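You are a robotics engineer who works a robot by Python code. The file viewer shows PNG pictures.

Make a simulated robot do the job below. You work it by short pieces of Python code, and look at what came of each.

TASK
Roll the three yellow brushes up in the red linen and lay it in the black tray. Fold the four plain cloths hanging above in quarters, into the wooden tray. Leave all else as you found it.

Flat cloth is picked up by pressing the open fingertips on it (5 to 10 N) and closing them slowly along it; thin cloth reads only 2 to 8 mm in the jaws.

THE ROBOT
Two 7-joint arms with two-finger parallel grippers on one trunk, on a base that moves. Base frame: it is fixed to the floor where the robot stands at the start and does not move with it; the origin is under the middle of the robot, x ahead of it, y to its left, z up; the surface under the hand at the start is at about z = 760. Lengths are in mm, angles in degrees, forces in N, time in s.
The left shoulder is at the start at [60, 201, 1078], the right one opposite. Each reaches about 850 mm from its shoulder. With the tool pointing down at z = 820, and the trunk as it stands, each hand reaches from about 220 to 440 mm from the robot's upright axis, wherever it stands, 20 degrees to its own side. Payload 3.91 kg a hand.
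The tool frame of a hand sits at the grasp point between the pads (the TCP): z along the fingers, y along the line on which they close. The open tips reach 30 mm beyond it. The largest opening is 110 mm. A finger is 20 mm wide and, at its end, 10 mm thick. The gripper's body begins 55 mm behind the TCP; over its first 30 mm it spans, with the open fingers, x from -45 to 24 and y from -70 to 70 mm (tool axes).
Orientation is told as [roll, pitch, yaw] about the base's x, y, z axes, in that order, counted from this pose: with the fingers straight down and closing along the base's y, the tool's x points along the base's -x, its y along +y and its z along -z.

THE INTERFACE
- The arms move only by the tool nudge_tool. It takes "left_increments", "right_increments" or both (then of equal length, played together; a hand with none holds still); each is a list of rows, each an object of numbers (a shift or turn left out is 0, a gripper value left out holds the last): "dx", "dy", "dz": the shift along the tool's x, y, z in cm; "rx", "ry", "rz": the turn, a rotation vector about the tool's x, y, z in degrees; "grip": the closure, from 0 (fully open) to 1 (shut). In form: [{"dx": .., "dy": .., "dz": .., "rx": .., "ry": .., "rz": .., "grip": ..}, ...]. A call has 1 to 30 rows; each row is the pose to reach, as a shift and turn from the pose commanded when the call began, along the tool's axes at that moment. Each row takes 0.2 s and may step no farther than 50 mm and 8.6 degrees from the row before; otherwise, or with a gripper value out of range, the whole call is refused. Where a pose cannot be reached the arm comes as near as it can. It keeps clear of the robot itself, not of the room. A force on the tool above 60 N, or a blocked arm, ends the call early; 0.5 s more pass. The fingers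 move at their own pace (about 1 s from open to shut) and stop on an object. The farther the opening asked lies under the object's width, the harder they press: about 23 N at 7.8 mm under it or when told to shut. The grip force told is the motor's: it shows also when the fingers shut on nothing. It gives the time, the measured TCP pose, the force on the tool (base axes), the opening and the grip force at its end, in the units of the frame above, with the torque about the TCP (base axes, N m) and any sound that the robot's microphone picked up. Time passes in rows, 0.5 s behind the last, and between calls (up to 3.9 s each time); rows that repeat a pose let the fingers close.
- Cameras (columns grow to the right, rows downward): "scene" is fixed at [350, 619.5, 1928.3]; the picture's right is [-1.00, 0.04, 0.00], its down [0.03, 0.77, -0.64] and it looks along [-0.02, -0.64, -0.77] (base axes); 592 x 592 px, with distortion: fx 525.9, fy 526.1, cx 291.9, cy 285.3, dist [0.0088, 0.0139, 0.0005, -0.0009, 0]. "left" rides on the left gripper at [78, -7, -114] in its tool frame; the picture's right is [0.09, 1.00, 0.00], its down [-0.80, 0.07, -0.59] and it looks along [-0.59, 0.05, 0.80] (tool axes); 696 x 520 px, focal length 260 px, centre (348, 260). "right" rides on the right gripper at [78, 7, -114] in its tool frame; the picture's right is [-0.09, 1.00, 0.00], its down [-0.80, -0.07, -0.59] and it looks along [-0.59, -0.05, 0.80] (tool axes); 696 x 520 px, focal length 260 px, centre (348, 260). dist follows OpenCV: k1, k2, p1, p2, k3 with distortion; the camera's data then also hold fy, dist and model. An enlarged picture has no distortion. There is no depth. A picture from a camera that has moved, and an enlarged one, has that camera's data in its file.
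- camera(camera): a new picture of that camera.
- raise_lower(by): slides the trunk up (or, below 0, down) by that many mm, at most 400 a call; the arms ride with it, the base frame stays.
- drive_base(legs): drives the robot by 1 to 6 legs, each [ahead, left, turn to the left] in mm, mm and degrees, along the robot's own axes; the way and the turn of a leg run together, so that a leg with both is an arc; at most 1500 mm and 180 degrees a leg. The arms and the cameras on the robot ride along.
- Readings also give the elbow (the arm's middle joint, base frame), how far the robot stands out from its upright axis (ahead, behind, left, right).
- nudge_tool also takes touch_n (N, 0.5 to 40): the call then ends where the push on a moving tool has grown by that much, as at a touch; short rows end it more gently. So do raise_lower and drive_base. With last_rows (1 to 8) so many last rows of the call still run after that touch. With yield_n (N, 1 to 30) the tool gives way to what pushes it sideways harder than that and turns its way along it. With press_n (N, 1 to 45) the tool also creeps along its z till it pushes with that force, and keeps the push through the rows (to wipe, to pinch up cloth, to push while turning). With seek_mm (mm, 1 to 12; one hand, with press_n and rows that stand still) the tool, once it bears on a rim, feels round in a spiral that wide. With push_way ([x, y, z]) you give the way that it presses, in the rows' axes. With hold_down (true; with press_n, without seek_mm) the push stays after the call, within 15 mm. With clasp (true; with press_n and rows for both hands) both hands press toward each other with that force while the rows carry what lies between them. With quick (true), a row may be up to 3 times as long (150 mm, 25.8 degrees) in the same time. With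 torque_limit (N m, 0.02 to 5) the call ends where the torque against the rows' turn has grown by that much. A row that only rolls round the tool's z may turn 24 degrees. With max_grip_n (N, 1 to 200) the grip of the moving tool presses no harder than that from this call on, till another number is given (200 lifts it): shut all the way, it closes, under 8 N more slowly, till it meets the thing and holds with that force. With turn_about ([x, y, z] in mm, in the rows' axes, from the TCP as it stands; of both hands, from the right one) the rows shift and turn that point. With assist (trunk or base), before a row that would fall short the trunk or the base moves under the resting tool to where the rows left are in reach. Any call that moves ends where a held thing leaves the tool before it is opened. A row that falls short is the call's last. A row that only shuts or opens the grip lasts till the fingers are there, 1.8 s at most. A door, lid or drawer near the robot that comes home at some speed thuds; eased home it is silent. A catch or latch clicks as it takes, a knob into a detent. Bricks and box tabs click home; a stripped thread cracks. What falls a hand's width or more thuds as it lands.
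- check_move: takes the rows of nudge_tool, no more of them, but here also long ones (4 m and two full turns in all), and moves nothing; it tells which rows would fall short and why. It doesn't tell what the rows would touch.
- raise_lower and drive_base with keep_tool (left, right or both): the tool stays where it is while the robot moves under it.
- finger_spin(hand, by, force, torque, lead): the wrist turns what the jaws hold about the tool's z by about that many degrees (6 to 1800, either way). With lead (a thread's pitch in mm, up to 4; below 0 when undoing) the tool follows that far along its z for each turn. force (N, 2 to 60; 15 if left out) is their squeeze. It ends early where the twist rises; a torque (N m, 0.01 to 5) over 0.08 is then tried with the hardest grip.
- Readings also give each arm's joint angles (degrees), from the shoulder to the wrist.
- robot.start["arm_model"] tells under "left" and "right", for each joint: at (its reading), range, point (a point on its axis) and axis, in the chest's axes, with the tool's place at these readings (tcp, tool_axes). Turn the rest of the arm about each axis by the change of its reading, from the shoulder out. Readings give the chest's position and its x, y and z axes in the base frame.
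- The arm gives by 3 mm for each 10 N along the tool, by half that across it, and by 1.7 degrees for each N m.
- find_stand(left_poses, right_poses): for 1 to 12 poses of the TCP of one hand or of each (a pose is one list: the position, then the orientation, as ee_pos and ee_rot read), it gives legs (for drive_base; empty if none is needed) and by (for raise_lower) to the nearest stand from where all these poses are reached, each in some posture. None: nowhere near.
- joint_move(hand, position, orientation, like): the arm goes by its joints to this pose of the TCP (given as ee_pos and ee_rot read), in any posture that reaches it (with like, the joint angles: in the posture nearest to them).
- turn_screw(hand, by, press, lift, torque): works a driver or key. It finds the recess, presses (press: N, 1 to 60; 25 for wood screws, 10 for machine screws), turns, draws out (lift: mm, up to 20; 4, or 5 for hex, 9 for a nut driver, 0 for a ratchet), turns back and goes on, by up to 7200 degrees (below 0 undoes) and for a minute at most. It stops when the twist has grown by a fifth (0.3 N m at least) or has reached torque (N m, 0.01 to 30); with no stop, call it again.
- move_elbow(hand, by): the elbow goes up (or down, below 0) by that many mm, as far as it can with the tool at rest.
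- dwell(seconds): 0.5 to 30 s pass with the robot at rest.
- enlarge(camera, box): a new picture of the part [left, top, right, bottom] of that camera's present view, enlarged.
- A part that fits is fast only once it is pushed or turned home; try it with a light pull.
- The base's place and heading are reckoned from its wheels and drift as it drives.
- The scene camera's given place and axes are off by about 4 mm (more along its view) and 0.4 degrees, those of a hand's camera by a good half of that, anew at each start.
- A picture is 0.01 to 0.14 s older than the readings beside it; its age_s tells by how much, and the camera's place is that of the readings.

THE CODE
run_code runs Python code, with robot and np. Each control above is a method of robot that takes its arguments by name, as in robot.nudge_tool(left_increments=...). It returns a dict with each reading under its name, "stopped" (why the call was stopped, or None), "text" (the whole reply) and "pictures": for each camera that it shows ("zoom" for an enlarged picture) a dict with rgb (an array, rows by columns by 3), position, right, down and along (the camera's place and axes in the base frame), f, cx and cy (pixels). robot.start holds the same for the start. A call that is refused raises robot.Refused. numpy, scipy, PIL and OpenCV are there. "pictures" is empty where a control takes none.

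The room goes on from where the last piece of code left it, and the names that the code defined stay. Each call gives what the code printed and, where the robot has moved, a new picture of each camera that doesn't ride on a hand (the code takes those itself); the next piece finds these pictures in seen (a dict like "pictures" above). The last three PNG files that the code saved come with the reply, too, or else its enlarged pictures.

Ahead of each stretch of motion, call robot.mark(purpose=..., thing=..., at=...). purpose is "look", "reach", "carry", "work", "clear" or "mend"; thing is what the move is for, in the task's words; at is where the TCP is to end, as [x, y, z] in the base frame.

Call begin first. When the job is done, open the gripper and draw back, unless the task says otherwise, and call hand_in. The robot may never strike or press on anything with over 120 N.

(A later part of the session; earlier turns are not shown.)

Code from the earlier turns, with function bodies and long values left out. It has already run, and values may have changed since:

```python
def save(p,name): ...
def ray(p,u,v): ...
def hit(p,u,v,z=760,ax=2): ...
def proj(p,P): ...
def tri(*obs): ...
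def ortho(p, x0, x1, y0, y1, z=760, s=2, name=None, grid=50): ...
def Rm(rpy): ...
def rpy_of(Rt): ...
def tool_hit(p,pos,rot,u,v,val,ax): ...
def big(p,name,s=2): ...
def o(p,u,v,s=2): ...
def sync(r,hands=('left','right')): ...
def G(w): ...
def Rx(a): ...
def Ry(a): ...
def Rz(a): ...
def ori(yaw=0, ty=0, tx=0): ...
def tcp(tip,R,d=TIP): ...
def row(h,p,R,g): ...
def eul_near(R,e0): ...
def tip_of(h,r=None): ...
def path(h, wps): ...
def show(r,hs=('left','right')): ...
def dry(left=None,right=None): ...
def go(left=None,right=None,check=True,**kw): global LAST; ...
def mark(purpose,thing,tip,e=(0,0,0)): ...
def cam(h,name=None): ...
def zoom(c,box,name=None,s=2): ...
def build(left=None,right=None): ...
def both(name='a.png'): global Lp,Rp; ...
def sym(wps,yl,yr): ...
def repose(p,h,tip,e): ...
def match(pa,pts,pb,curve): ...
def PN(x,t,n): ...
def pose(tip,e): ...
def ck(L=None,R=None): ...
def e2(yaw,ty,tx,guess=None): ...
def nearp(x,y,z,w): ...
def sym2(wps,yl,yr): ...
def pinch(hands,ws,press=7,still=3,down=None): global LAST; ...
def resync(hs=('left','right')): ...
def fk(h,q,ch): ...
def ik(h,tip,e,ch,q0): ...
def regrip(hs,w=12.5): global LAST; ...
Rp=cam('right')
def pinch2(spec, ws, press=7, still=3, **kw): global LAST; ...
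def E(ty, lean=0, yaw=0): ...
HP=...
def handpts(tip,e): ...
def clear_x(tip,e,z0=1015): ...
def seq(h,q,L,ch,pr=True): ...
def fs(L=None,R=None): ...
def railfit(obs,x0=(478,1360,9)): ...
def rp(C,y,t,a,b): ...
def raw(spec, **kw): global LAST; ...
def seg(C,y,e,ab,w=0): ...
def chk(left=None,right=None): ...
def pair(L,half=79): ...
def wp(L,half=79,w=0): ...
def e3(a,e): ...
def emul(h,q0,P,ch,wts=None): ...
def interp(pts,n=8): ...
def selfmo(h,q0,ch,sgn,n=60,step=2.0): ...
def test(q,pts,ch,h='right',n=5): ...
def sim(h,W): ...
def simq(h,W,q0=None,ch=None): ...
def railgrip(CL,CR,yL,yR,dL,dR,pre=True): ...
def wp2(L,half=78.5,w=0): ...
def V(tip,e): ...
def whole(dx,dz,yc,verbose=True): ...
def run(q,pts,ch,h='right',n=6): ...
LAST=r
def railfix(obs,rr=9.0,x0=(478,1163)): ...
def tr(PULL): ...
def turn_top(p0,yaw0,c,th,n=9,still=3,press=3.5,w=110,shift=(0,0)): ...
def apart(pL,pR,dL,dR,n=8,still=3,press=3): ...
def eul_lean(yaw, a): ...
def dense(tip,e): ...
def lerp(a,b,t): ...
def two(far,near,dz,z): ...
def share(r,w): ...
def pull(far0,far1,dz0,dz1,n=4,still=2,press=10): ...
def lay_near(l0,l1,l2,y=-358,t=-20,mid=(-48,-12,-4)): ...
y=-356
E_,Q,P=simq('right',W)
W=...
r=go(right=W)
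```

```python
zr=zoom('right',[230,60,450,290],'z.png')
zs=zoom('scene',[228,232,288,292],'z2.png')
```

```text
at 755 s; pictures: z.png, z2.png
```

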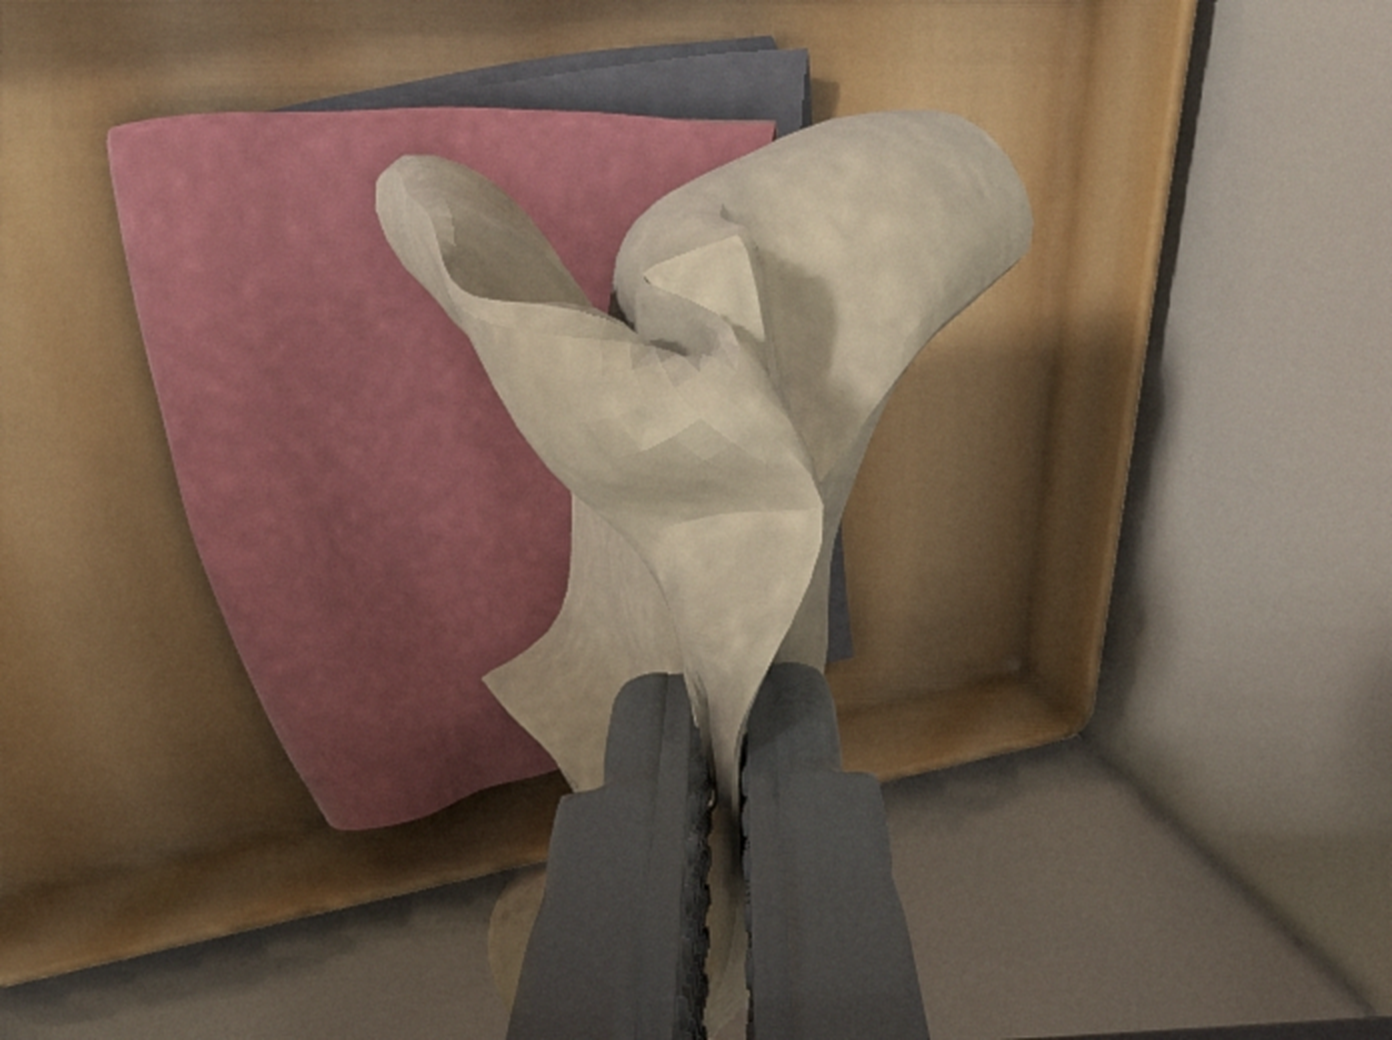

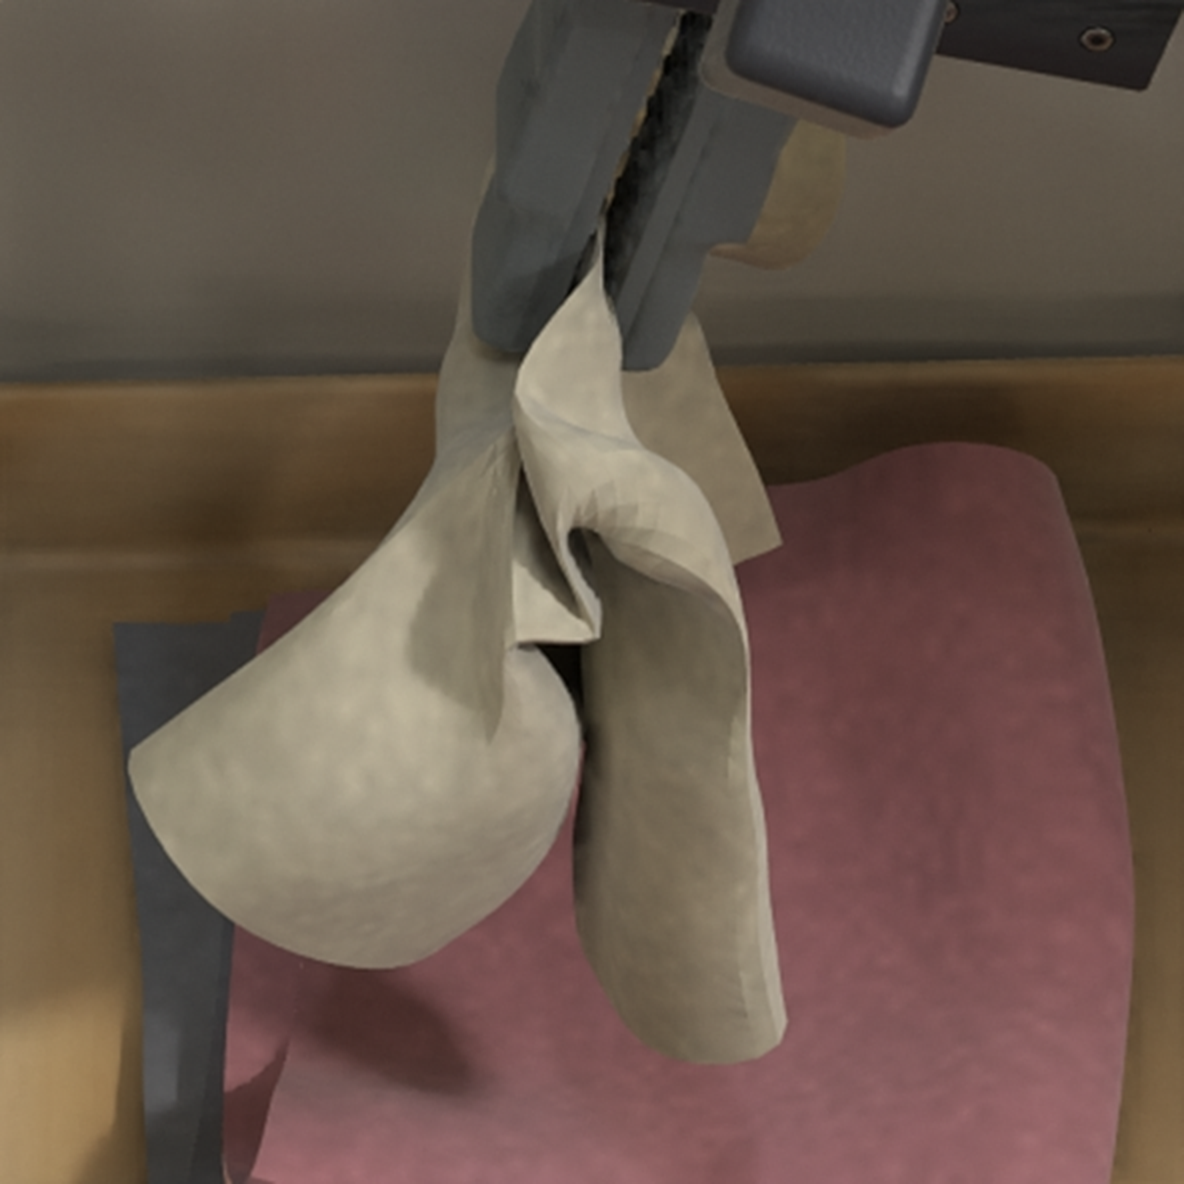

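```python
print('near wall corner',tri(o(zs,780,543),o(zr,483,678)))
print('near lobe',tri(o(zs,783,1035),o(zr,378,195)))
print('near lobe b',tri(o(zs,720,1063),o(zr,440,160)))
print('far lobe',tri(o(zs,130,765),o(zr,1030,235)))
print('far lobe b',tri(o(zs,350,968),o(zr,900,112)))
print('spike',tri(o(zs,598,637),o(zr,646,278)))
print('spike2',tri(o(zs,515,643),o(zr,740,237)))
print('shoulder',tri(o(zs,518,385),o(zr,820,508)))
print('near sh',tri(o(zs,735,605),o(zr,462,295)))
print('curl',tri(o(zs,840,200),o(zr,490,920)))
```

```text
near wall corner (array([ 380.2, -369.3,  852. ]), [0.6, 0.6])
near lobe (array([ 381.5, -298.7,  828.7]), [0.2, 0.2])
near lobe b (array([ 391.1, -295.3,  827.2]), [0.6, 0.6])
far lobe (array([ 467.1, -307.9,  877.2]), [1.1, 1.1])
far lobe b (array([ 445. , -289.3,  863. ]), [7.2, 7.2])
spike (array([ 403. , -298.8,  911.3]), [0.2, 0.2])
spike2 (array([ 413.4, -296.2,  913.2]), [0.7, 0.7])
shoulder (array([ 411.1, -314.5,  942.3]), [1.3, 1.3])
near sh (array([ 384. , -296.4,  919.5]), [0.8, 0.8])
curl (array([ 370.7, -367.2,  922.3]), [0.5, 0.5])
at 755 s; pictures: none, as the robot has not moved
```

```python
y=-358
W=[(3,(406,y,878),(-90,-18,-2),0),(3,(378,y,846),(-90,-19,0),0),(4,(336,y,817),(-90,-20,1),0),(4,(294,y,794),(-90,-21,2),0),(4,(256,y,782),(-90,-21,2),0)]
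sim('right',W)
mark('carry','cream cloth',W[-1][1],W[-1][2])
r=go(right=W,touch_n=None) if False else go(right=W)
both('a.png'); zs=zoom('scene',[245,240,335,330],'z.png')
```

```text
right elb y -298..-158 x<=158 z>=1284 end [ 122. -298. 1302.] qend [  2  39 -39 122 101  18 -38] qmin [-27  39 -69  91  51  17 -38] qmax [  2  53 -38 122 101  45  36]
right: tip [ 256.8 -358.8  781.4] eul [-89.8 -21.3   2.2] F [1.1 0.  0.5] w 5.4 gf 2.7 elb [ 126. -291. 1300.] q [  0  40 -41 122 101  21 -38]
t 759.4 stopped: None chest z 1057.1
  >> ["right joints allow a turn about the tool's z of: [280.0, -140.0]", 'stops so far: 2']
at 760 s; pictures: scene, a.png, z.png
```

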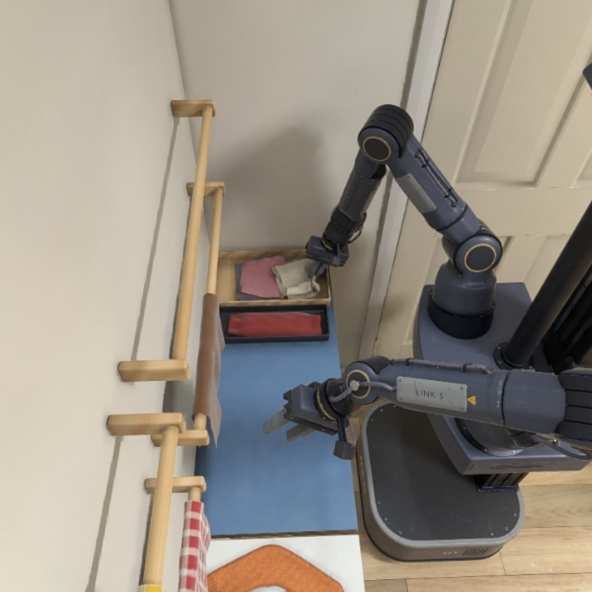

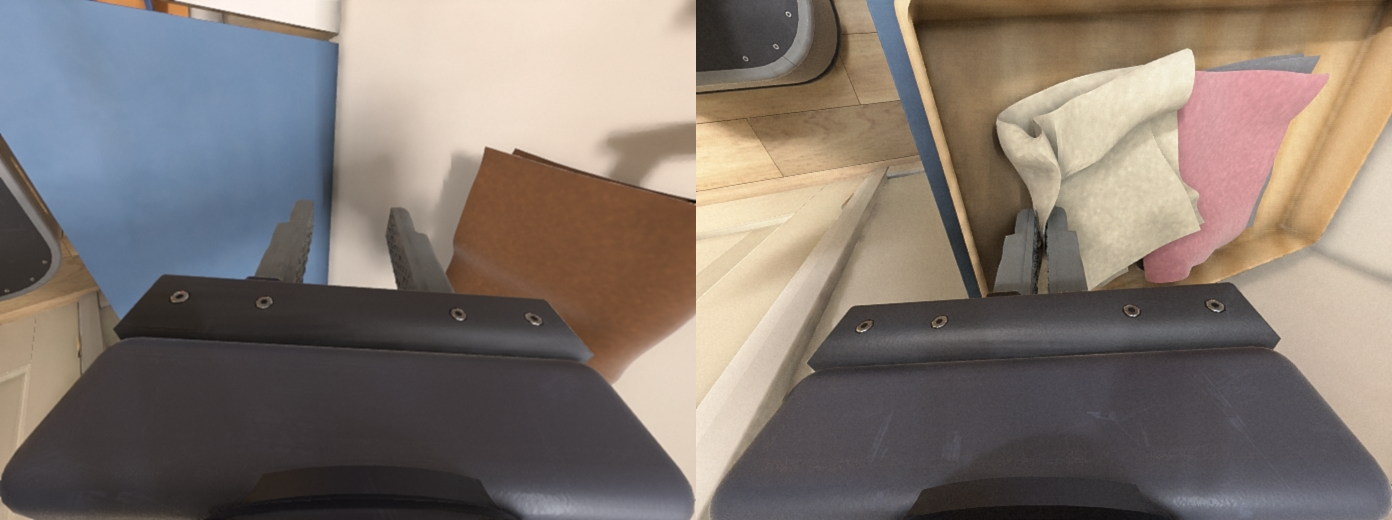

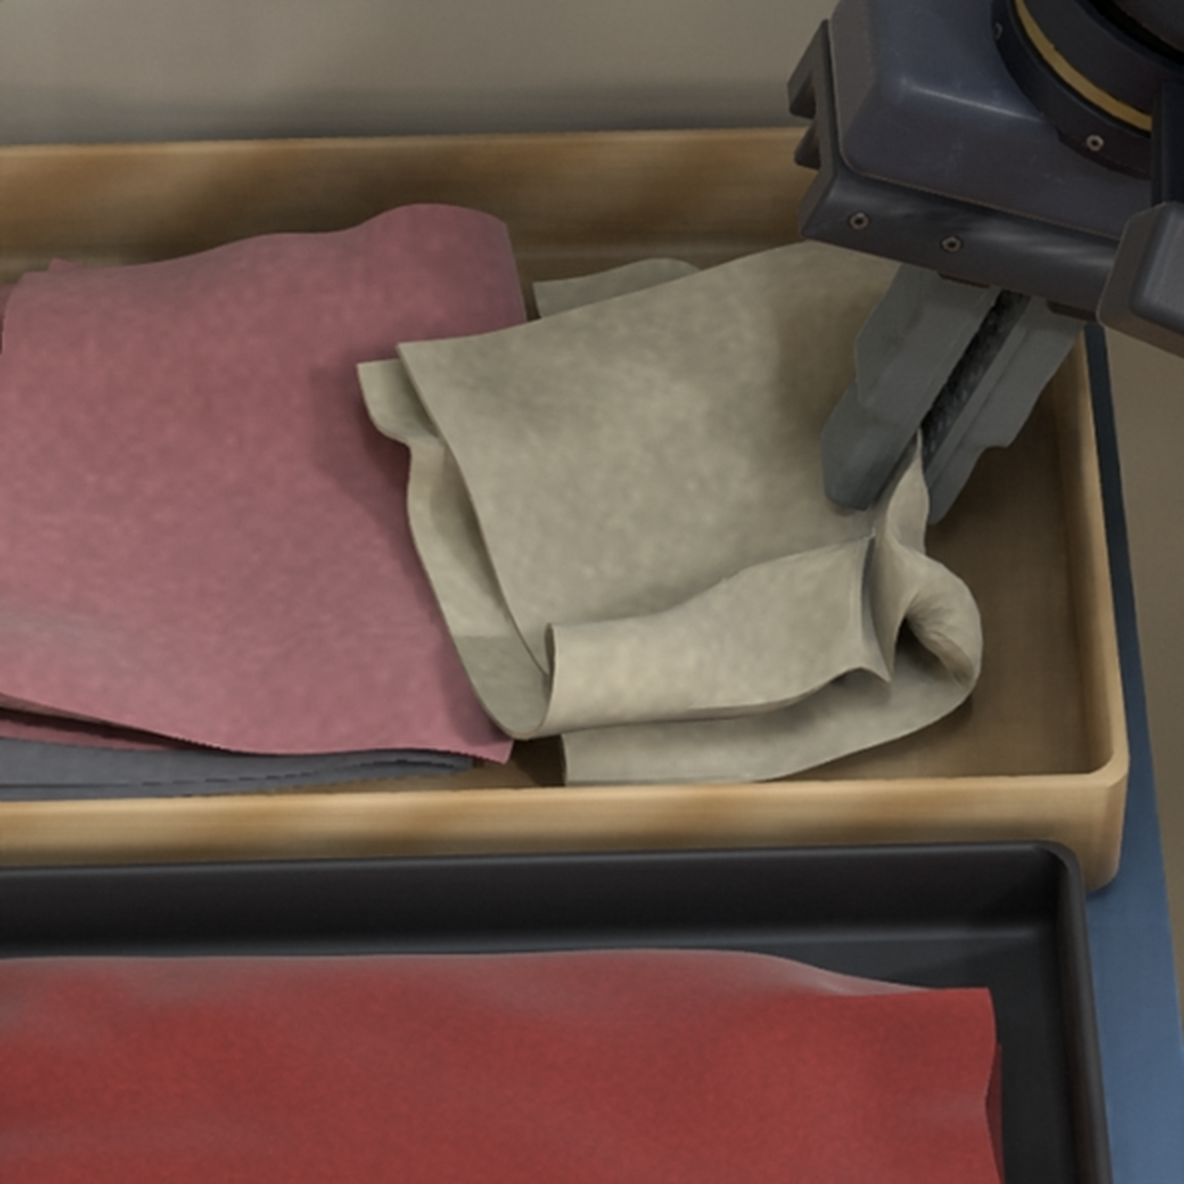

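```python
W=[(4,(257,y,787),(-90,-21,2),20),(2,(254,y,796),(-90,-21,1),24),(4,(242,y,835),(-90,-20,0),28),(5,(272,-352,890),(-90,-16,-3),36)]
sim('right',W)
mark('clear','cream cloth',W[-1][1],W[-1][2])
r=go(right=W,max_grip_n=200)
both('a.png'); zs=zoom('scene',[245,240,335,330],'z.png')
```

```text
right elb y -290..-179 x<=125 z>=1301 end [  77. -179. 1349.] qend [-36  38 -74 118  50  31  21] qmin [-36  30 -74 118  50  15 -36] qmax [  0  40 -41 126 100  31  21]
right: tip [ 272.7 -353.   889.5] eul [-89.8 -16.2  -2.9] F [ 1.2  0.  -0.2] w 34.3 gf 0.0 elb [  76. -181. 1350.] q [-36  38 -74 118  51  31  20]
t 763.2 stopped: None chest z 1057.0
  >> ["right joints allow a turn about the tool's z of: [170.0, -280.0]", 'stops so far: 2']
at 763 s; pictures: scene, a.png, z.png
```

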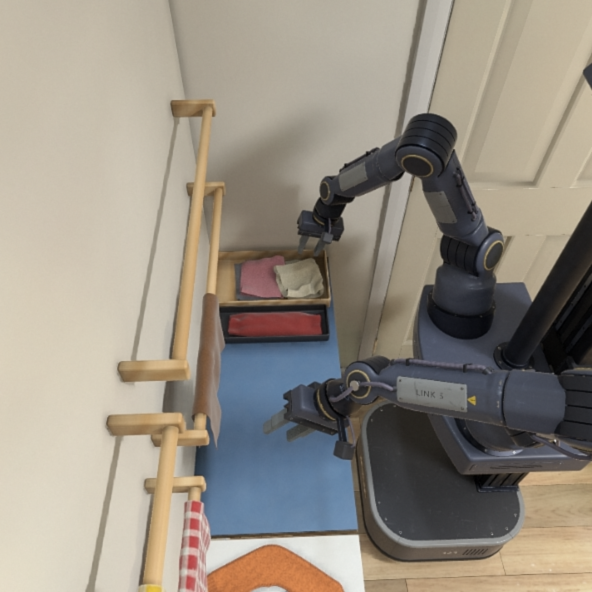

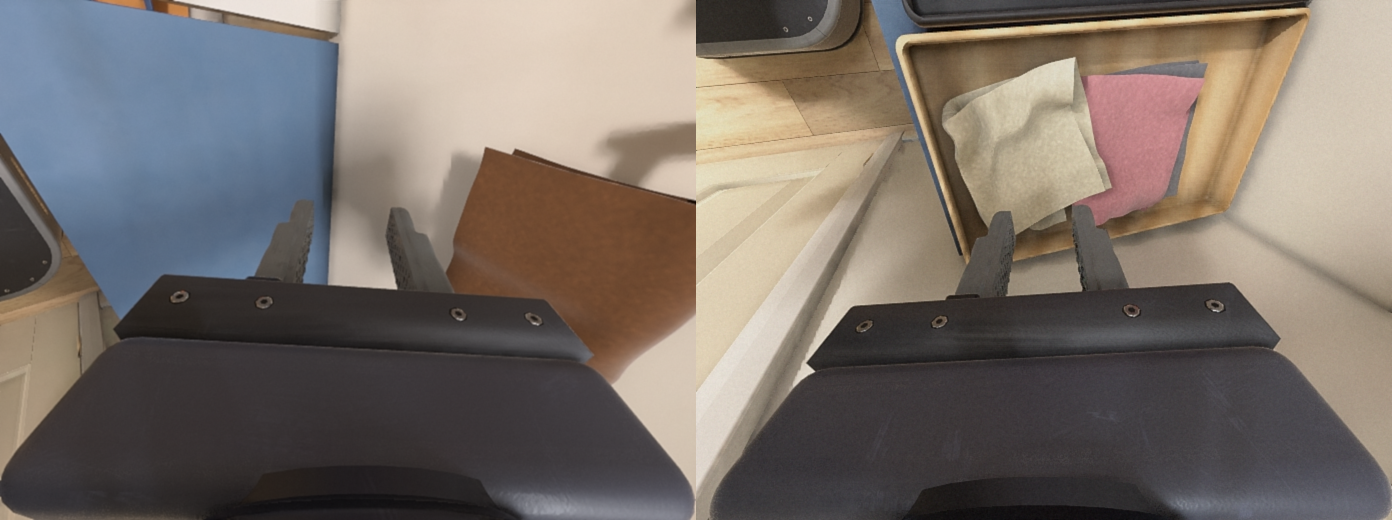

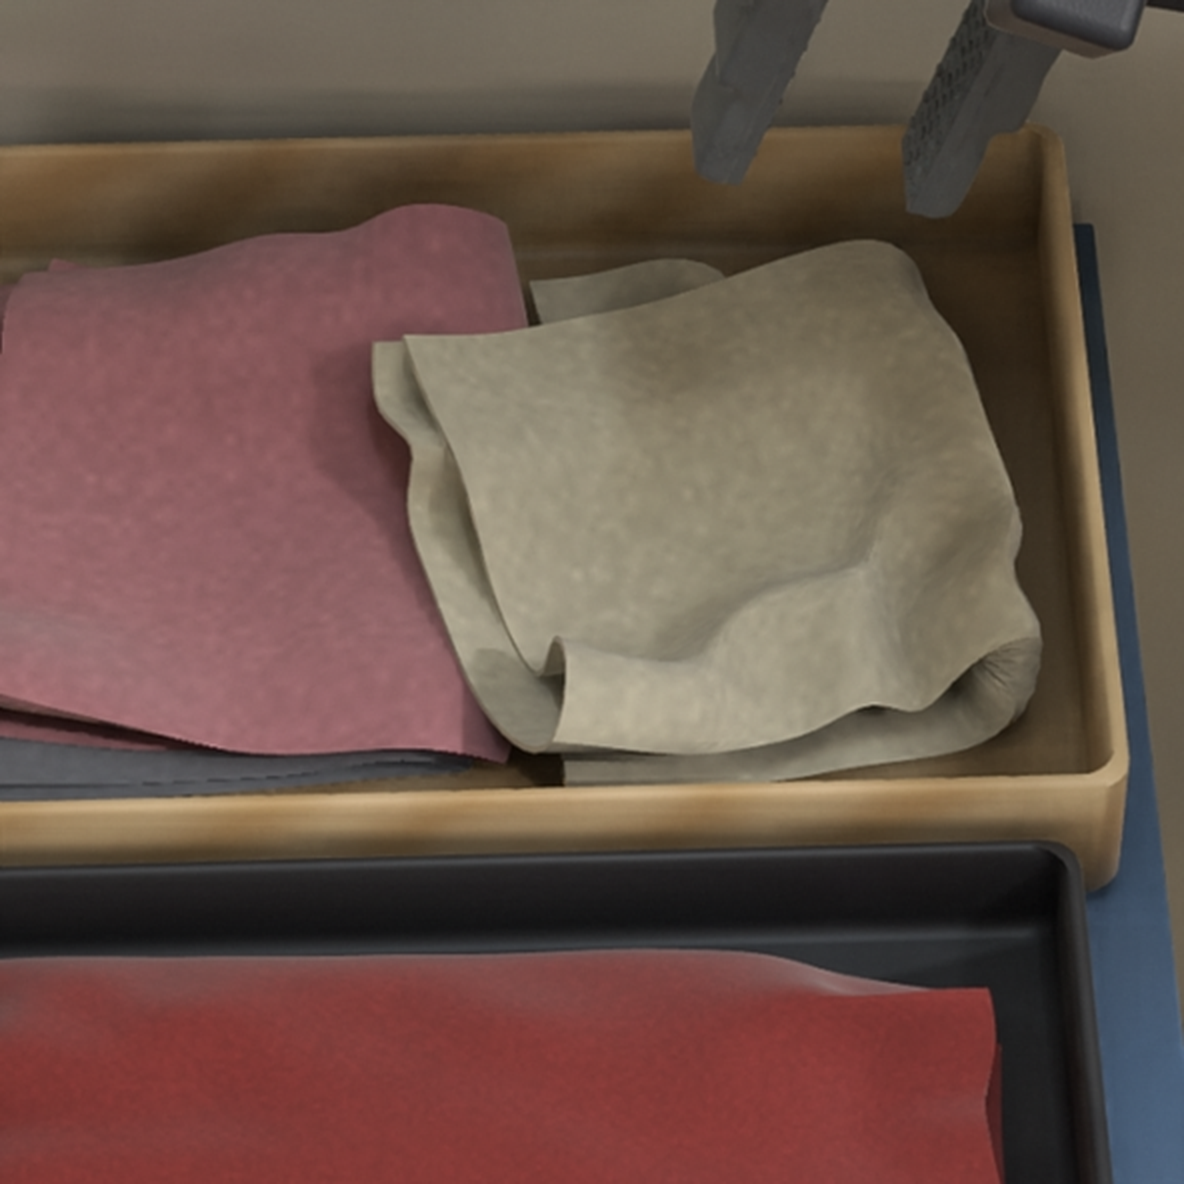

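```python
zr=zoom('right',[230,40,450,260],'z.png')
ortho(Rp,200,480,-470,-260,z=785,s=4,name='o.png',grid=20)
```

```text
at 763 s; pictures: z.png, o.png
```

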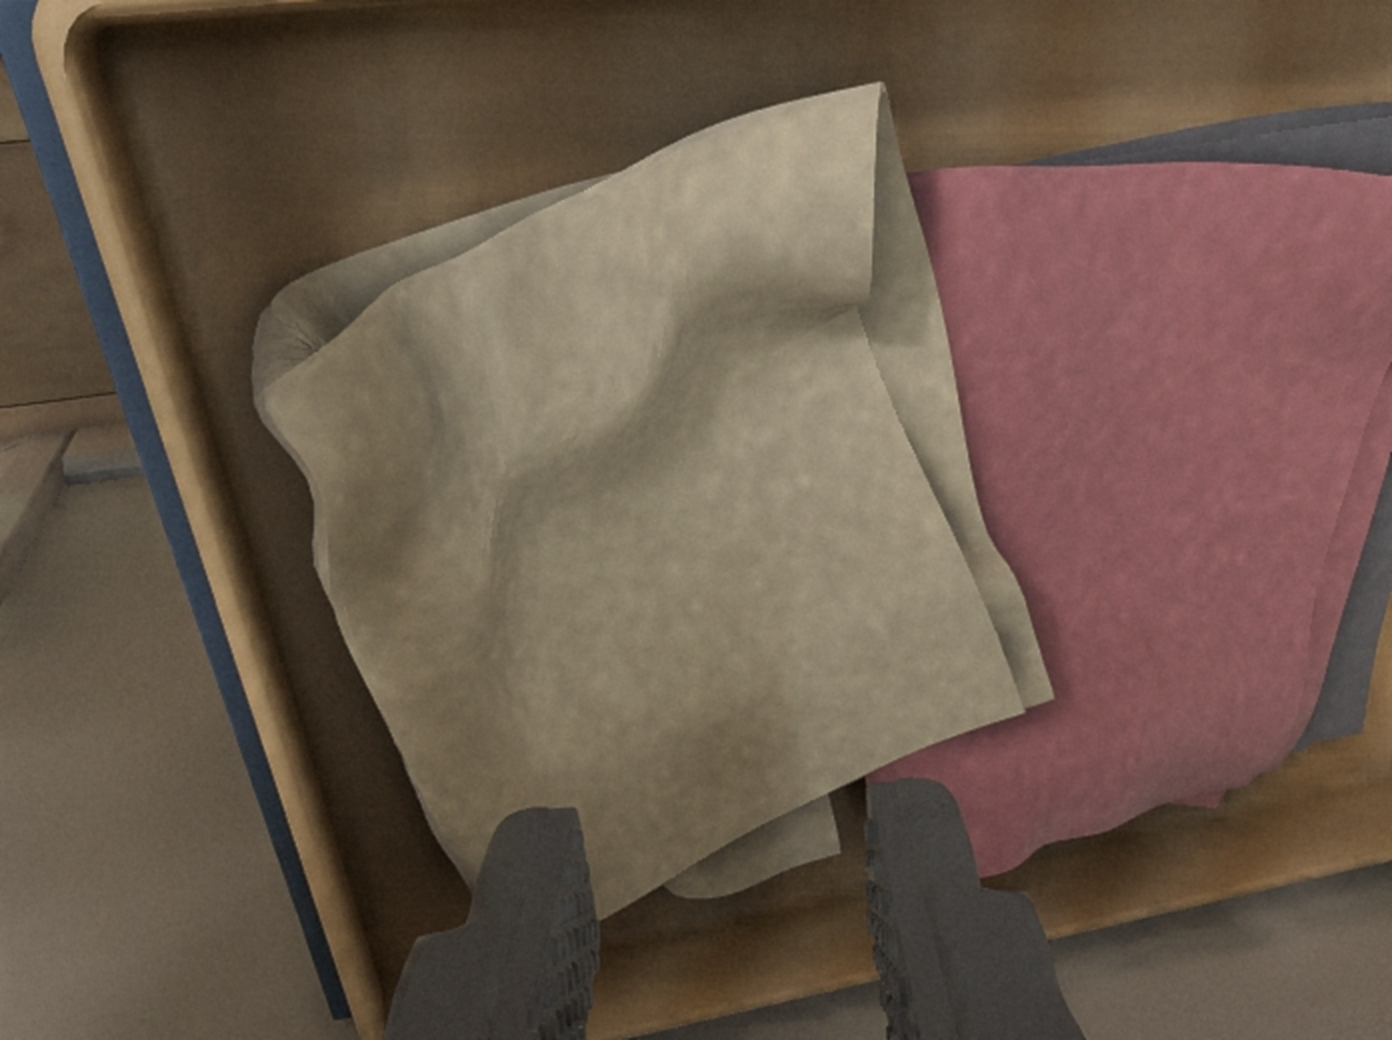

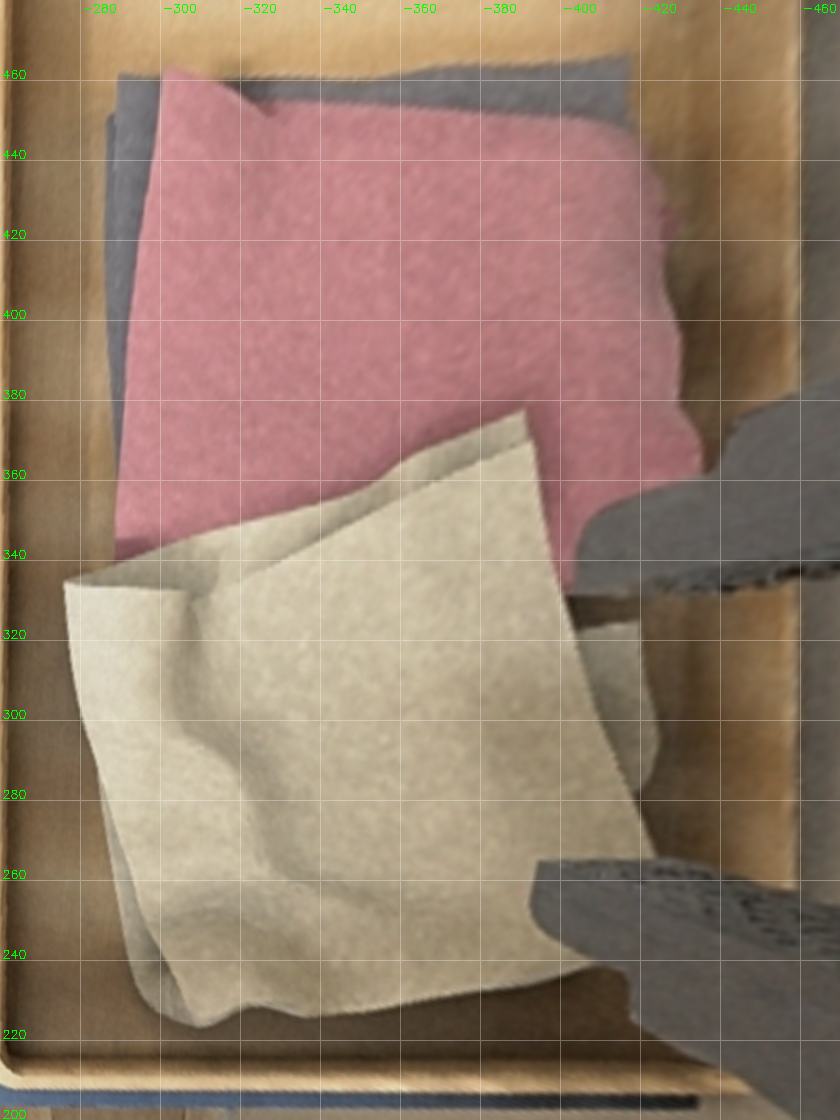

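```python
print('top outer',tri(o(zs,404,336),o(zr,1026,713)))
print('top inner',tri(o(zs,373,342),o(zr,1054,698)))
print('under',tri(o(zs,531,281),o(zr,840,853)))
print('F',tri(o(zs,549,751),o(zr,882,82)))
print('pleat',tri(o(zs,560,638),o(zr,869,303)))
print('bump',tri(o(zs,868,565),o(zr,503,475)))
print('underF',hit(zs,564/2,775/2,772))
print('fold wall end',hit(zs,890/2,245/2,795),hit(zs,890/2,245/2,800))
print('pink near',tri(o(zs,506,762),o(zr,905,175)))
zs2=zoom('scene',[268,255,300,287],'z.png')
```

```text
top outer (array([ 358.2, -381.9,  810.5]), [1.4, 1.4])
top inner (array([ 364.8, -380.3,  810.1]), [1.7, 1.7])
under (array([ 329.4, -427.3,  776.7]), [1.8, 1.8])
F (array([ 330.1, -276.2,  798.9]), [0.8, 0.8])
pleat (array([ 327.1, -305.5,  800.4]), [0.5, 0.5])
bump (array([ 261.1, -323.3,  800.5]), [0.4, 0.4])
underF [ 327.3 -291.5  772. ]
fold wall end [ 250.5 -420.5  795. ] [ 251.  -415.9  800. ]
pink near (array([ 340.3, -289.2,  780.7]), [0.8, 0.8])
at 763 s; pictures: z.png
```

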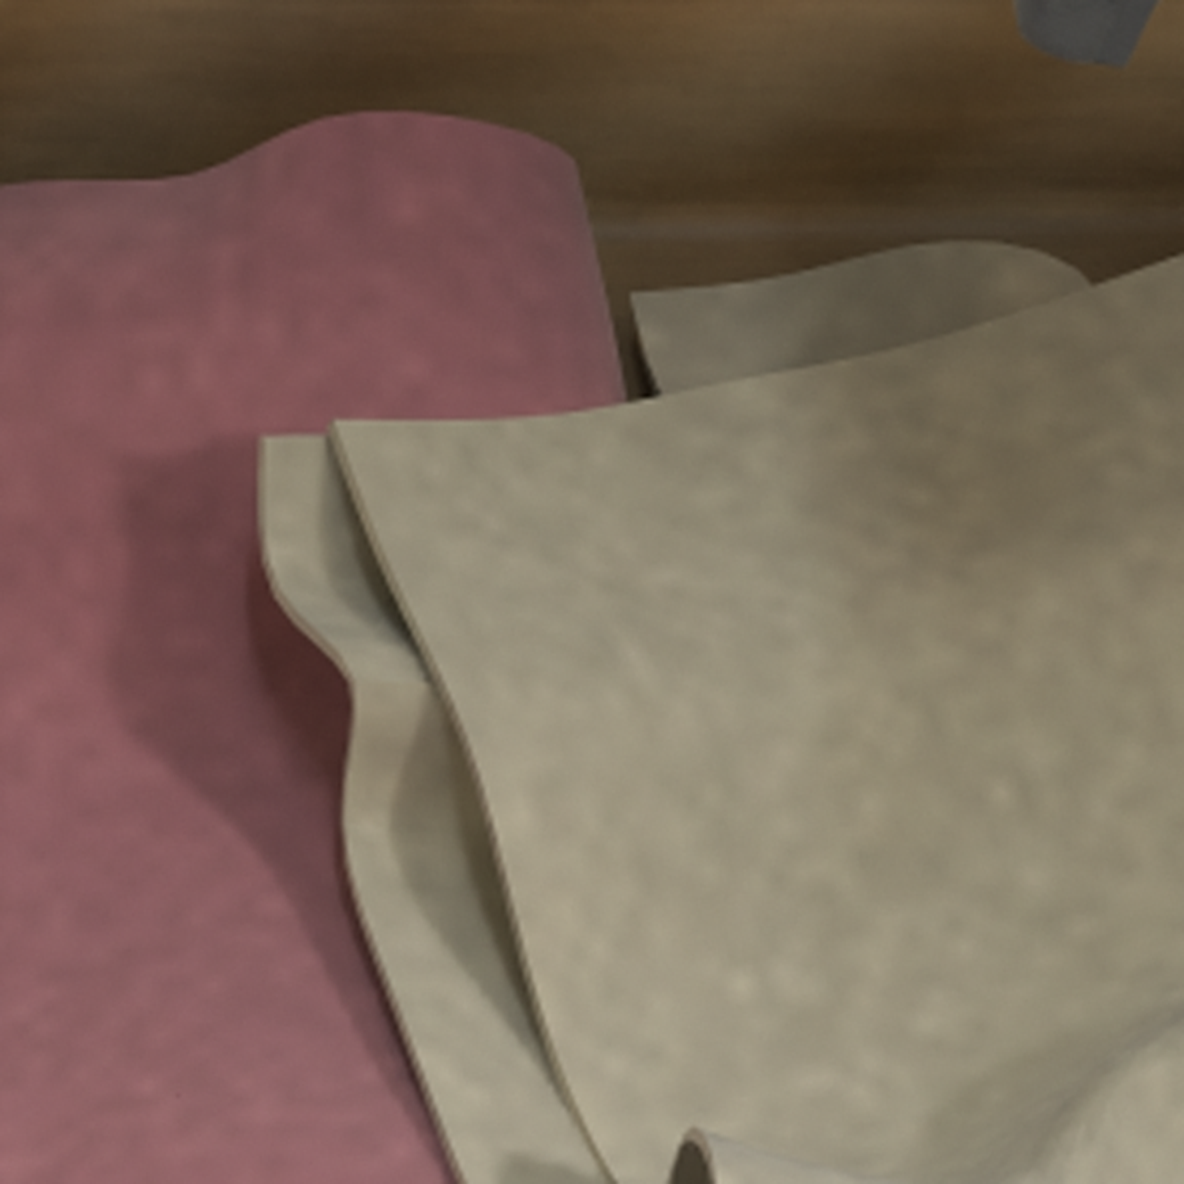

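```python
def curve3(pa,ca,pb,cb):
    # match two picture curves (2x coords) by least ray distance
    cb=np.array(cb,float); t=np.linspace(0,len(cb)-1,300); cbd=np.c_[np.interp(t,np.arange(len(cb)),cb[:,0]),np.interp(t,np.arange(len(cb)),cb[:,1])]
    out=[]
    for u,v in ca:
        res=[tri(o(pa,u,v),o(pb,*q)) for q in cbd]
        k=int(np.argmin([r_[1][0] for r_ in res])); out.append(res[k][0]); print((u,v),res[k][0],res[k][1],cbd[k].round())
    return np.array(out)
inner_s=[(261,437),(260,520),(268,585),(300,625),(340,660),(353,690),(347,760),(343,830),(355,900),(395,1020),(440,1140)]
inner_r=[(1054,698),(1040,655),(1025,605),(1010,570),(995,545),(980,500),(966,440),(955,370),(940,300),(915,190)]
curve3(zr,inner_r,zs2,inner_s)
outer_s=[(334,421),(375,530),(430,660),(475,770),(505,880),(540,1020),(575,1120)]
outer_r=[(1026,713),(1005,660),(985,600),(955,535),(920,460),(885,385)]
curve3(zr,outer_r,zs2,outer_s);
```

```text
(1054, 698) [ 365.8 -380.8  806.1] [0.0, 0.0] [260. 479.]
(1040, 655) [ 365.4 -373.9  799.3] [0.0, 0.0] [268. 583.]
(1025, 605) [ 358.9 -361.   803.1] [0.0, 0.0] [339. 659.]
(1010, 570) [ 358.4 -355.9  796.8] [0.0, 0.0] [348. 747.]
(995, 545) [ 359.1 -353.5  788. ] [0.0, 0.0] [343. 829.]
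(980, 500) [ 357.4 -345.6  783.4] [0.0, 0.0] [364. 927.]
(966, 440) [ 354.4 -334.1  782. ] [0.0, 0.0] [ 399. 1032.]
(955, 370) [ 351.1 -321.1  782.7] [0.0, 0.0] [ 438. 1136.]
(940, 300) [ 347.8 -310.2  791. ] [4.3, 4.3] [ 440. 1140.]
(915, 190) [ 342.8 -294.9  804.3] [10.3, 10.3] [ 440. 1140.]
(1026, 713) [ 357.9 -381.3  809. ] [0.0, 0.0] [346. 452.]
(1005, 660) [ 354.2 -370.7  805.4] [0.1, 0.1] [388. 562.]
(985, 600) [ 350.  -358.5  803.1] [0.0, 0.0] [438. 678.]
(955, 535) [ 345.8 -347.   797. ] [0.0, 0.0] [487. 815.]
(920, 460) [ 342.3 -335.   787.4] [0.0, 0.0] [531. 983.]
(885, 385) [ 338.  -322.7  781.6] [0.9, 0.9] [ 575. 1120.]
at 763 s; pictures: none, as the robot has not moved
```

```python
print(HP.round())
def scoopR(al,T_,lean=0):
    a,t=np.radians(al),np.radians(T_)
    z_=np.array([-np.sin(t)*np.cos(a),-np.sin(t)*np.sin(a),-np.cos(t)]); x_=np.array([-np.sin(a),np.cos(a),0.]); R=np.c_[x_,np.cross(z_,x_),z_]
    return Rx(lean)@R
def E(R,g=(-60,35,-20)): return np.array(eul_near(R,np.array(g,float)))
Ra=scoopR(35,42); ea=E(Ra); print(ea, (ori(*ea)-Ra).round(3).max())
Rb=scoopR(18,40,-12); eb=E(Rb); print(eb)
def Ltip(L,R,w): return np.array(L,float)-R[:,1]*w/2
def report(h,W,q0=None):
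    P=path(h,W); a=emul(h,LAST[h+'_joint angles'] if q0 is None else q0,P,np.array(LAST['chest position']))
    for v,(q,el) in zip(P,a):
        pts=fk(h,q,np.array(LAST['chest position']))[2]; hp=handpts(v[:3],v[3:6])
        print(v.round().astype(int),'elb',el.round().astype(int),'wr',pts[5].round().astype(int),'q',q.round().astype(int),'hand ymin %d xmax %d'%(hp[:,1].min(),hp[:,0].max()))
W=[(6,(330,-360,875),(-75,15,-16),32),(6,Ltip((392,-364,822),Ra,32),ea,32),(4,Ltip((374,-372,793),Ra,32),ea,32),(4,Ltip((350,-371,793),Ra,32),ea,32),(8,(311,-413,806),eb,0)]
report('right',W)
```

```text
[[ -67.  -25.  -80.]
 [ -67.  -25. -140.]
 [ -67.   25.  -80.]
 [ -67.   25. -140.]
 [   0.  -25.  -80.]
 [   0.  -25. -140.]
 [   0.   25.  -80.]
 [   0.   25. -140.]
 [ -45.  -70.  -85.]
 [ -45.  -70. -160.]
 [ -45.   70.  -85.]
 [ -45.   70. -160.]
 [  24.  -70.  -85.]
 [  24.  -70. -160.]
 [  24.   70.  -85.]
 [  24.   70. -160.]
 [  60.  -28. -120.]
 [  60.  -28. -180.]
 [  60.   28. -120.]
 [  60.   28. -180.]
 [ 105.  -28. -120.]
 [ 105.  -28. -180.]
 [ 105.   28. -120.]
 [ 105.   28. -180.]
 [ -47.  -47. -190.]
 [ -47.  -47. -280.]
 [ -47.   47. -190.]
 [ -47.   47. -280.]
 [  47.  -47. -190.]
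 [  47.  -47. -280.]
 [  47.   47. -190.]
 [  47.   47. -280.]]
[-46.7  33.2 -27.3] -0.0
[-67.   37.7 -26.5]
[ 279 -353  889  -89  -12   -4   35] elb [  95 -154 1335] wr [ 229 -335 1118] q [-37  44 -76 115  48  36  26] hand ymin -414 xmax 330
[ 287 -354  888  -87   -7   -6   35] elb [ 116 -130 1314] wr [ 259 -327 1119] q [-37  50 -77 109  44  42  31] hand ymin -412 xmax 349
[ 298 -355  885  -84   -1   -9   34] elb [ 136 -112 1290] wr [ 294 -319 1117] q [-36  56 -78 103  40  49  35] hand ymin -411 xmax 370
[ 309 -357  882  -81    5  -11   33] elb [ 156 -101 1264] wr [ 329 -311 1112] q [-34  62 -78  95  36  56  39] hand ymin -409 xmax 398
[ 320 -358  879  -78   10  -14   33] elb [ 173  -97 1240] wr [ 363 -303 1103] q [-31  66 -77  88  33  62  41] hand ymin -407 xmax 425
[ 330 -360  875  -75   15  -16   32] elb [ 186  -98 1219] wr [ 391 -297 1093] q [-29  70 -77  81  30  68  42] hand ymin -406 xmax 458
[ 340 -362  870  -71   19  -18   32] elb [ 198 -103 1199] wr [ 417 -292 1081] q [-26  73 -76  75  27  73  42] hand ymin -405 xmax 488
[ 352 -363  864  -65   23  -21   32] elb [ 211 -112 1177] wr [ 444 -287 1066] q [-23  76 -75  67  25  79  41] hand ymin -404 xmax 519
[ 363 -365  856  -58   27  -23   32] elb [ 223 -124 1154] wr [ 470 -283 1049] q [-19  79 -73  59  22  85  39] hand ymin -404 xmax 547
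[ 373 -367  848  -53   30  -25   32] elb [ 232 -138 1132] wr [ 491 -280 1032] q [-15  82 -72  50  20  90  37] hand ymin -403 xmax 570
[ 380 -369  840  -48   32  -27   32] elb [ 238 -151 1113] wr [ 506 -280 1017] q [-12  84 -71  44  19  94  35] hand ymin -404 xmax 585
[ 382 -371  833  -47   33  -27   32] elb [ 240 -158 1102] wr [ 511 -281 1007] q [-10  86 -71  41  19  96  35] hand ymin -405 xmax 591
[ 380 -373  824  -47   33  -27   32] elb [ 241 -158 1098] wr [ 509 -283  999] q [-10  86 -71  41  19  95  35] hand ymin -407 xmax 589
[ 376 -376  815  -47   33  -27   32] elb [ 241 -157 1096] wr [ 505 -286  989] q [-10  87 -71  43  19  93  35] hand ymin -410 xmax 584
[ 370 -378  807  -47   33  -27   32] elb [ 241 -154 1095] wr [ 499 -288  981] q [-10  87 -71  45  19  91  34] hand ymin -412 xmax 579
[ 364 -379  804  -47   33  -27   32] elb [ 240 -150 1097] wr [ 493 -289  978] q [-11  87 -71  47  19  89  34] hand ymin -413 xmax 573
[ 358 -379  804  -47   33  -27   32] elb [ 239 -145 1101] wr [ 487 -288  978] q [-12  86 -71  50  19  88  34] hand ymin -413 xmax 567
[ 352 -378  804  -47   33  -27   32] elb [ 237 -140 1105] wr [ 481 -288  978] q [-13  86 -71  52  19  87  33] hand ymin -413 xmax 561
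[ 346 -378  804  -47   33  -27   32] elb [ 236 -135 1109] wr [ 475 -288  978] q [-14  86 -71  55  19  85  33] hand ymin -412 xmax 554
[ 340 -378  804  -47   33  -27   32] elb [ 234 -132 1112] wr [ 469 -288  978] q [-15  85 -71  57  19  84  32] hand ymin -412 xmax 549
[ 335 -379  804  -47   33  -27   28] elb [ 234 -130 1114] wr [ 465 -289  978] q [-15  85 -71  58  19  84  33] hand ymin -414 xmax 545
[ 331 -382  804  -49   34  -27   24] elb [ 234 -130 1114] wr [ 462 -293  978] q [-15  85 -71  59  20  83  34] hand ymin -418 xmax 541
[ 326 -387  804  -52   34  -27   20] elb [ 234 -131 1113] wr [ 459 -299  977] q [-15  85 -72  60  20  83  36] hand ymin -423 xmax 538
[ 322 -393  805  -56   35  -27   16] elb [ 235 -133 1111] wr [ 457 -306  976] q [-14  86 -73  60  20  84  38] hand ymin -429 xmax 536
[ 318 -399  805  -59   36  -27   12] elb [ 236 -136 1108] wr [ 456 -313  975] q [-14  86 -73  60  21  84  41] hand ymin -436 xmax 534
[ 315 -405  805  -62   37  -27    8] elb [ 237 -140 1105] wr [ 455 -320  974] q [-13  86 -74  59  21  85  43] hand ymin -441 xmax 532
[ 312 -410  806  -65   37  -27    4] elb [ 238 -143 1103] wr [ 455 -326  973] q [-12  86 -75  59  22  85  45] hand ymin -446 xmax 531
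[ 311 -413  806  -67   38  -27    0] elb [ 239 -145 1101] wr [ 455 -330  972] q [-12  87 -75  59  22  86  47] hand ymin -449 xmax 530
at 763 s; pictures: none, as the robot has not moved
```

```python
Ra=scoopR(42,33); ea=E(Ra); Rb=scoopR(27,31,-8); eb=E(Rb); print(ea,eb)
W=[(6,(322,-366,870),(-68,8,-14),34),(5,Ltip((373,-368,822),Ra,34),ea,34),(4,Ltip((372,-369,793),Ra,34),ea,34),(4,Ltip((350,-368,793),Ra,34),ea,34),(8,(314,-409,803),eb,0)]
report('right',W)
```

```text
[-43.   23.9 -23.5] [-59.3  27.3 -23.3]
[ 278 -354  889  -88  -13   -4   36] elb [  91 -162 1339] wr [ 224 -337 1117] q [-36  42 -75 115  48  34  24] hand ymin -415 xmax 327
[ 285 -356  887  -85   -9   -6   35] elb [ 108 -144 1324] wr [ 247 -332 1117] q [-36  47 -76 111  45  38  26] hand ymin -416 xmax 343
[ 294 -358  883  -81   -5   -8   35] elb [ 125 -129 1306] wr [ 274 -326 1115] q [-35  52 -76 106  41  43  28] hand ymin -416 xmax 362
[ 304 -361  879  -77    0  -10   35] elb [ 142 -117 1286] wr [ 302 -320 1111] q [-34  57 -76 101  38  48  30] hand ymin -416 xmax 381
[ 313 -364  875  -72    4  -12   34] elb [ 158 -111 1266] wr [ 330 -315 1104] q [-32  61 -75  95  34  53  31] hand ymin -416 xmax 404
[ 322 -366  870  -68    8  -14   34] elb [ 171 -108 1248] wr [ 355 -310 1096] q [-30  64 -75  90  32  57  31] hand ymin -416 xmax 425
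[ 331 -369  864  -63   12  -16   34] elb [ 184 -108 1228] wr [ 380 -305 1085] q [-28  68 -74  84  29  62  30] hand ymin -415 xmax 451
[ 342 -372  857  -56   16  -19   34] elb [ 198 -112 1206] wr [ 407 -299 1070] q [-25  71 -73  77  25  67  28] hand ymin -414 xmax 482
[ 352 -374  848  -50   20  -21   34] elb [ 210 -119 1184] wr [ 432 -295 1054] q [-22  75 -71  70  23  72  26] hand ymin -416 xmax 510
[ 360 -376  839  -45   23  -23   34] elb [ 219 -126 1166] wr [ 451 -292 1039] q [-19  77 -70  65  21  76  25] hand ymin -418 xmax 529
[ 362 -378  831  -43   24  -23   34] elb [ 223 -130 1156] wr [ 458 -292 1028] q [-18  79 -70  62  20  77  24] hand ymin -419 xmax 536
[ 362 -378  823  -43   24  -23   34] elb [ 225 -130 1151] wr [ 458 -292 1020] q [-18  79 -69  62  21  76  24] hand ymin -419 xmax 536
[ 362 -378  813  -43   24  -23   34] elb [ 227 -131 1145] wr [ 457 -293 1010] q [-17  80 -69  62  21  75  25] hand ymin -420 xmax 536
[ 362 -378  805  -43   24  -23   34] elb [ 228 -132 1141] wr [ 457 -293 1002] q [-17  81 -69  62  21  75  25] hand ymin -420 xmax 535
[ 361 -379  802  -43   24  -23   34] elb [ 229 -132 1139] wr [ 457 -293  999] q [-16  81 -69  62  21  74  25] hand ymin -420 xmax 535
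[ 358 -378  802  -43   24  -23   34] elb [ 228 -130 1141] wr [ 454 -293  999] q [-17  81 -69  63  21  74  25] hand ymin -420 xmax 532
[ 352 -378  802  -43   24  -23   34] elb [ 226 -127 1144] wr [ 447 -292  999] q [-18  81 -69  65  21  73  25] hand ymin -419 xmax 526
[ 345 -378  802  -43   24  -23   34] elb [ 224 -123 1148] wr [ 440 -292  999] q [-19  80 -69  67  21  72  24] hand ymin -419 xmax 519
[ 339 -378  802  -43   24  -23   34] elb [ 223 -120 1151] wr [ 435 -292  999] q [-19  80 -69  69  21  71  24] hand ymin -419 xmax 513
[ 335 -379  802  -44   24  -23   30] elb [ 222 -119 1152] wr [ 431 -293  999] q [-20  80 -69  70  21  70  24] hand ymin -420 xmax 509
[ 331 -382  802  -45   24  -23   26] elb [ 222 -119 1152] wr [ 428 -296  999] q [-19  80 -69  71  22  70  25] hand ymin -422 xmax 506
[ 327 -386  802  -47   25  -23   21] elb [ 223 -120 1151] wr [ 426 -301  998] q [-19  80 -70  71  22  70  26] hand ymin -425 xmax 504
[ 323 -391  803  -50   25  -23   17] elb [ 224 -122 1149] wr [ 424 -307  997] q [-19  80 -71  71  23  70  28] hand ymin -429 xmax 502
[ 320 -397  803  -53   26  -23   13] elb [ 225 -124 1147] wr [ 423 -313  997] q [-18  80 -71  71  23  70  30] hand ymin -434 xmax 501
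[ 317 -402  803  -56   27  -23    8] elb [ 226 -126 1144] wr [ 422 -319  996] q [-18  81 -72  71  23  71  32] hand ymin -440 xmax 500
[ 315 -406  803  -58   27  -23    4] elb [ 227 -129 1142] wr [ 422 -323  995] q [-17  81 -72  71  24  71  34] hand ymin -444 xmax 499
[ 314 -409  803  -59   27  -23    0] elb [ 228 -130 1140] wr [ 422 -327  995] q [-17  81 -73  70  24  72  35] hand ymin -447 xmax 499
at 763 s; pictures: none, as the robot has not moved
```

```python
W=[(6,(322,-366,870),(-68,8,-14),34),(5,Ltip((372,-368,826),Ra,34),ea,34),(3,Ltip((373,-369,803),Ra,34),ea,34)]
mark('mend','cream cloth',W[-1][1],W[-1][2])
r=go(right=W)
both('a.png'); zs=zoom('scene',[255,245,315,305],'z.png'); zr=zoom('right',[250,110,450,310],'z2.png')
```

```text
right: tip [ 363.7 -378.6  811.6] eul [-43.   23.9 -23.5] F [ 1.1 -0.3  0. ] w 34.3 gf 0.0 elb [ 226. -132. 1145.] q [-17  80 -69  62  21  75  25]
t 766.3 stopped: None chest z 1056.9
  >> ["right joints allow a turn about the tool's z of: [160.0, -230.0]", 'stops so far: 2']
at 766 s; pictures: scene, a.png, z.png, z2.png
```

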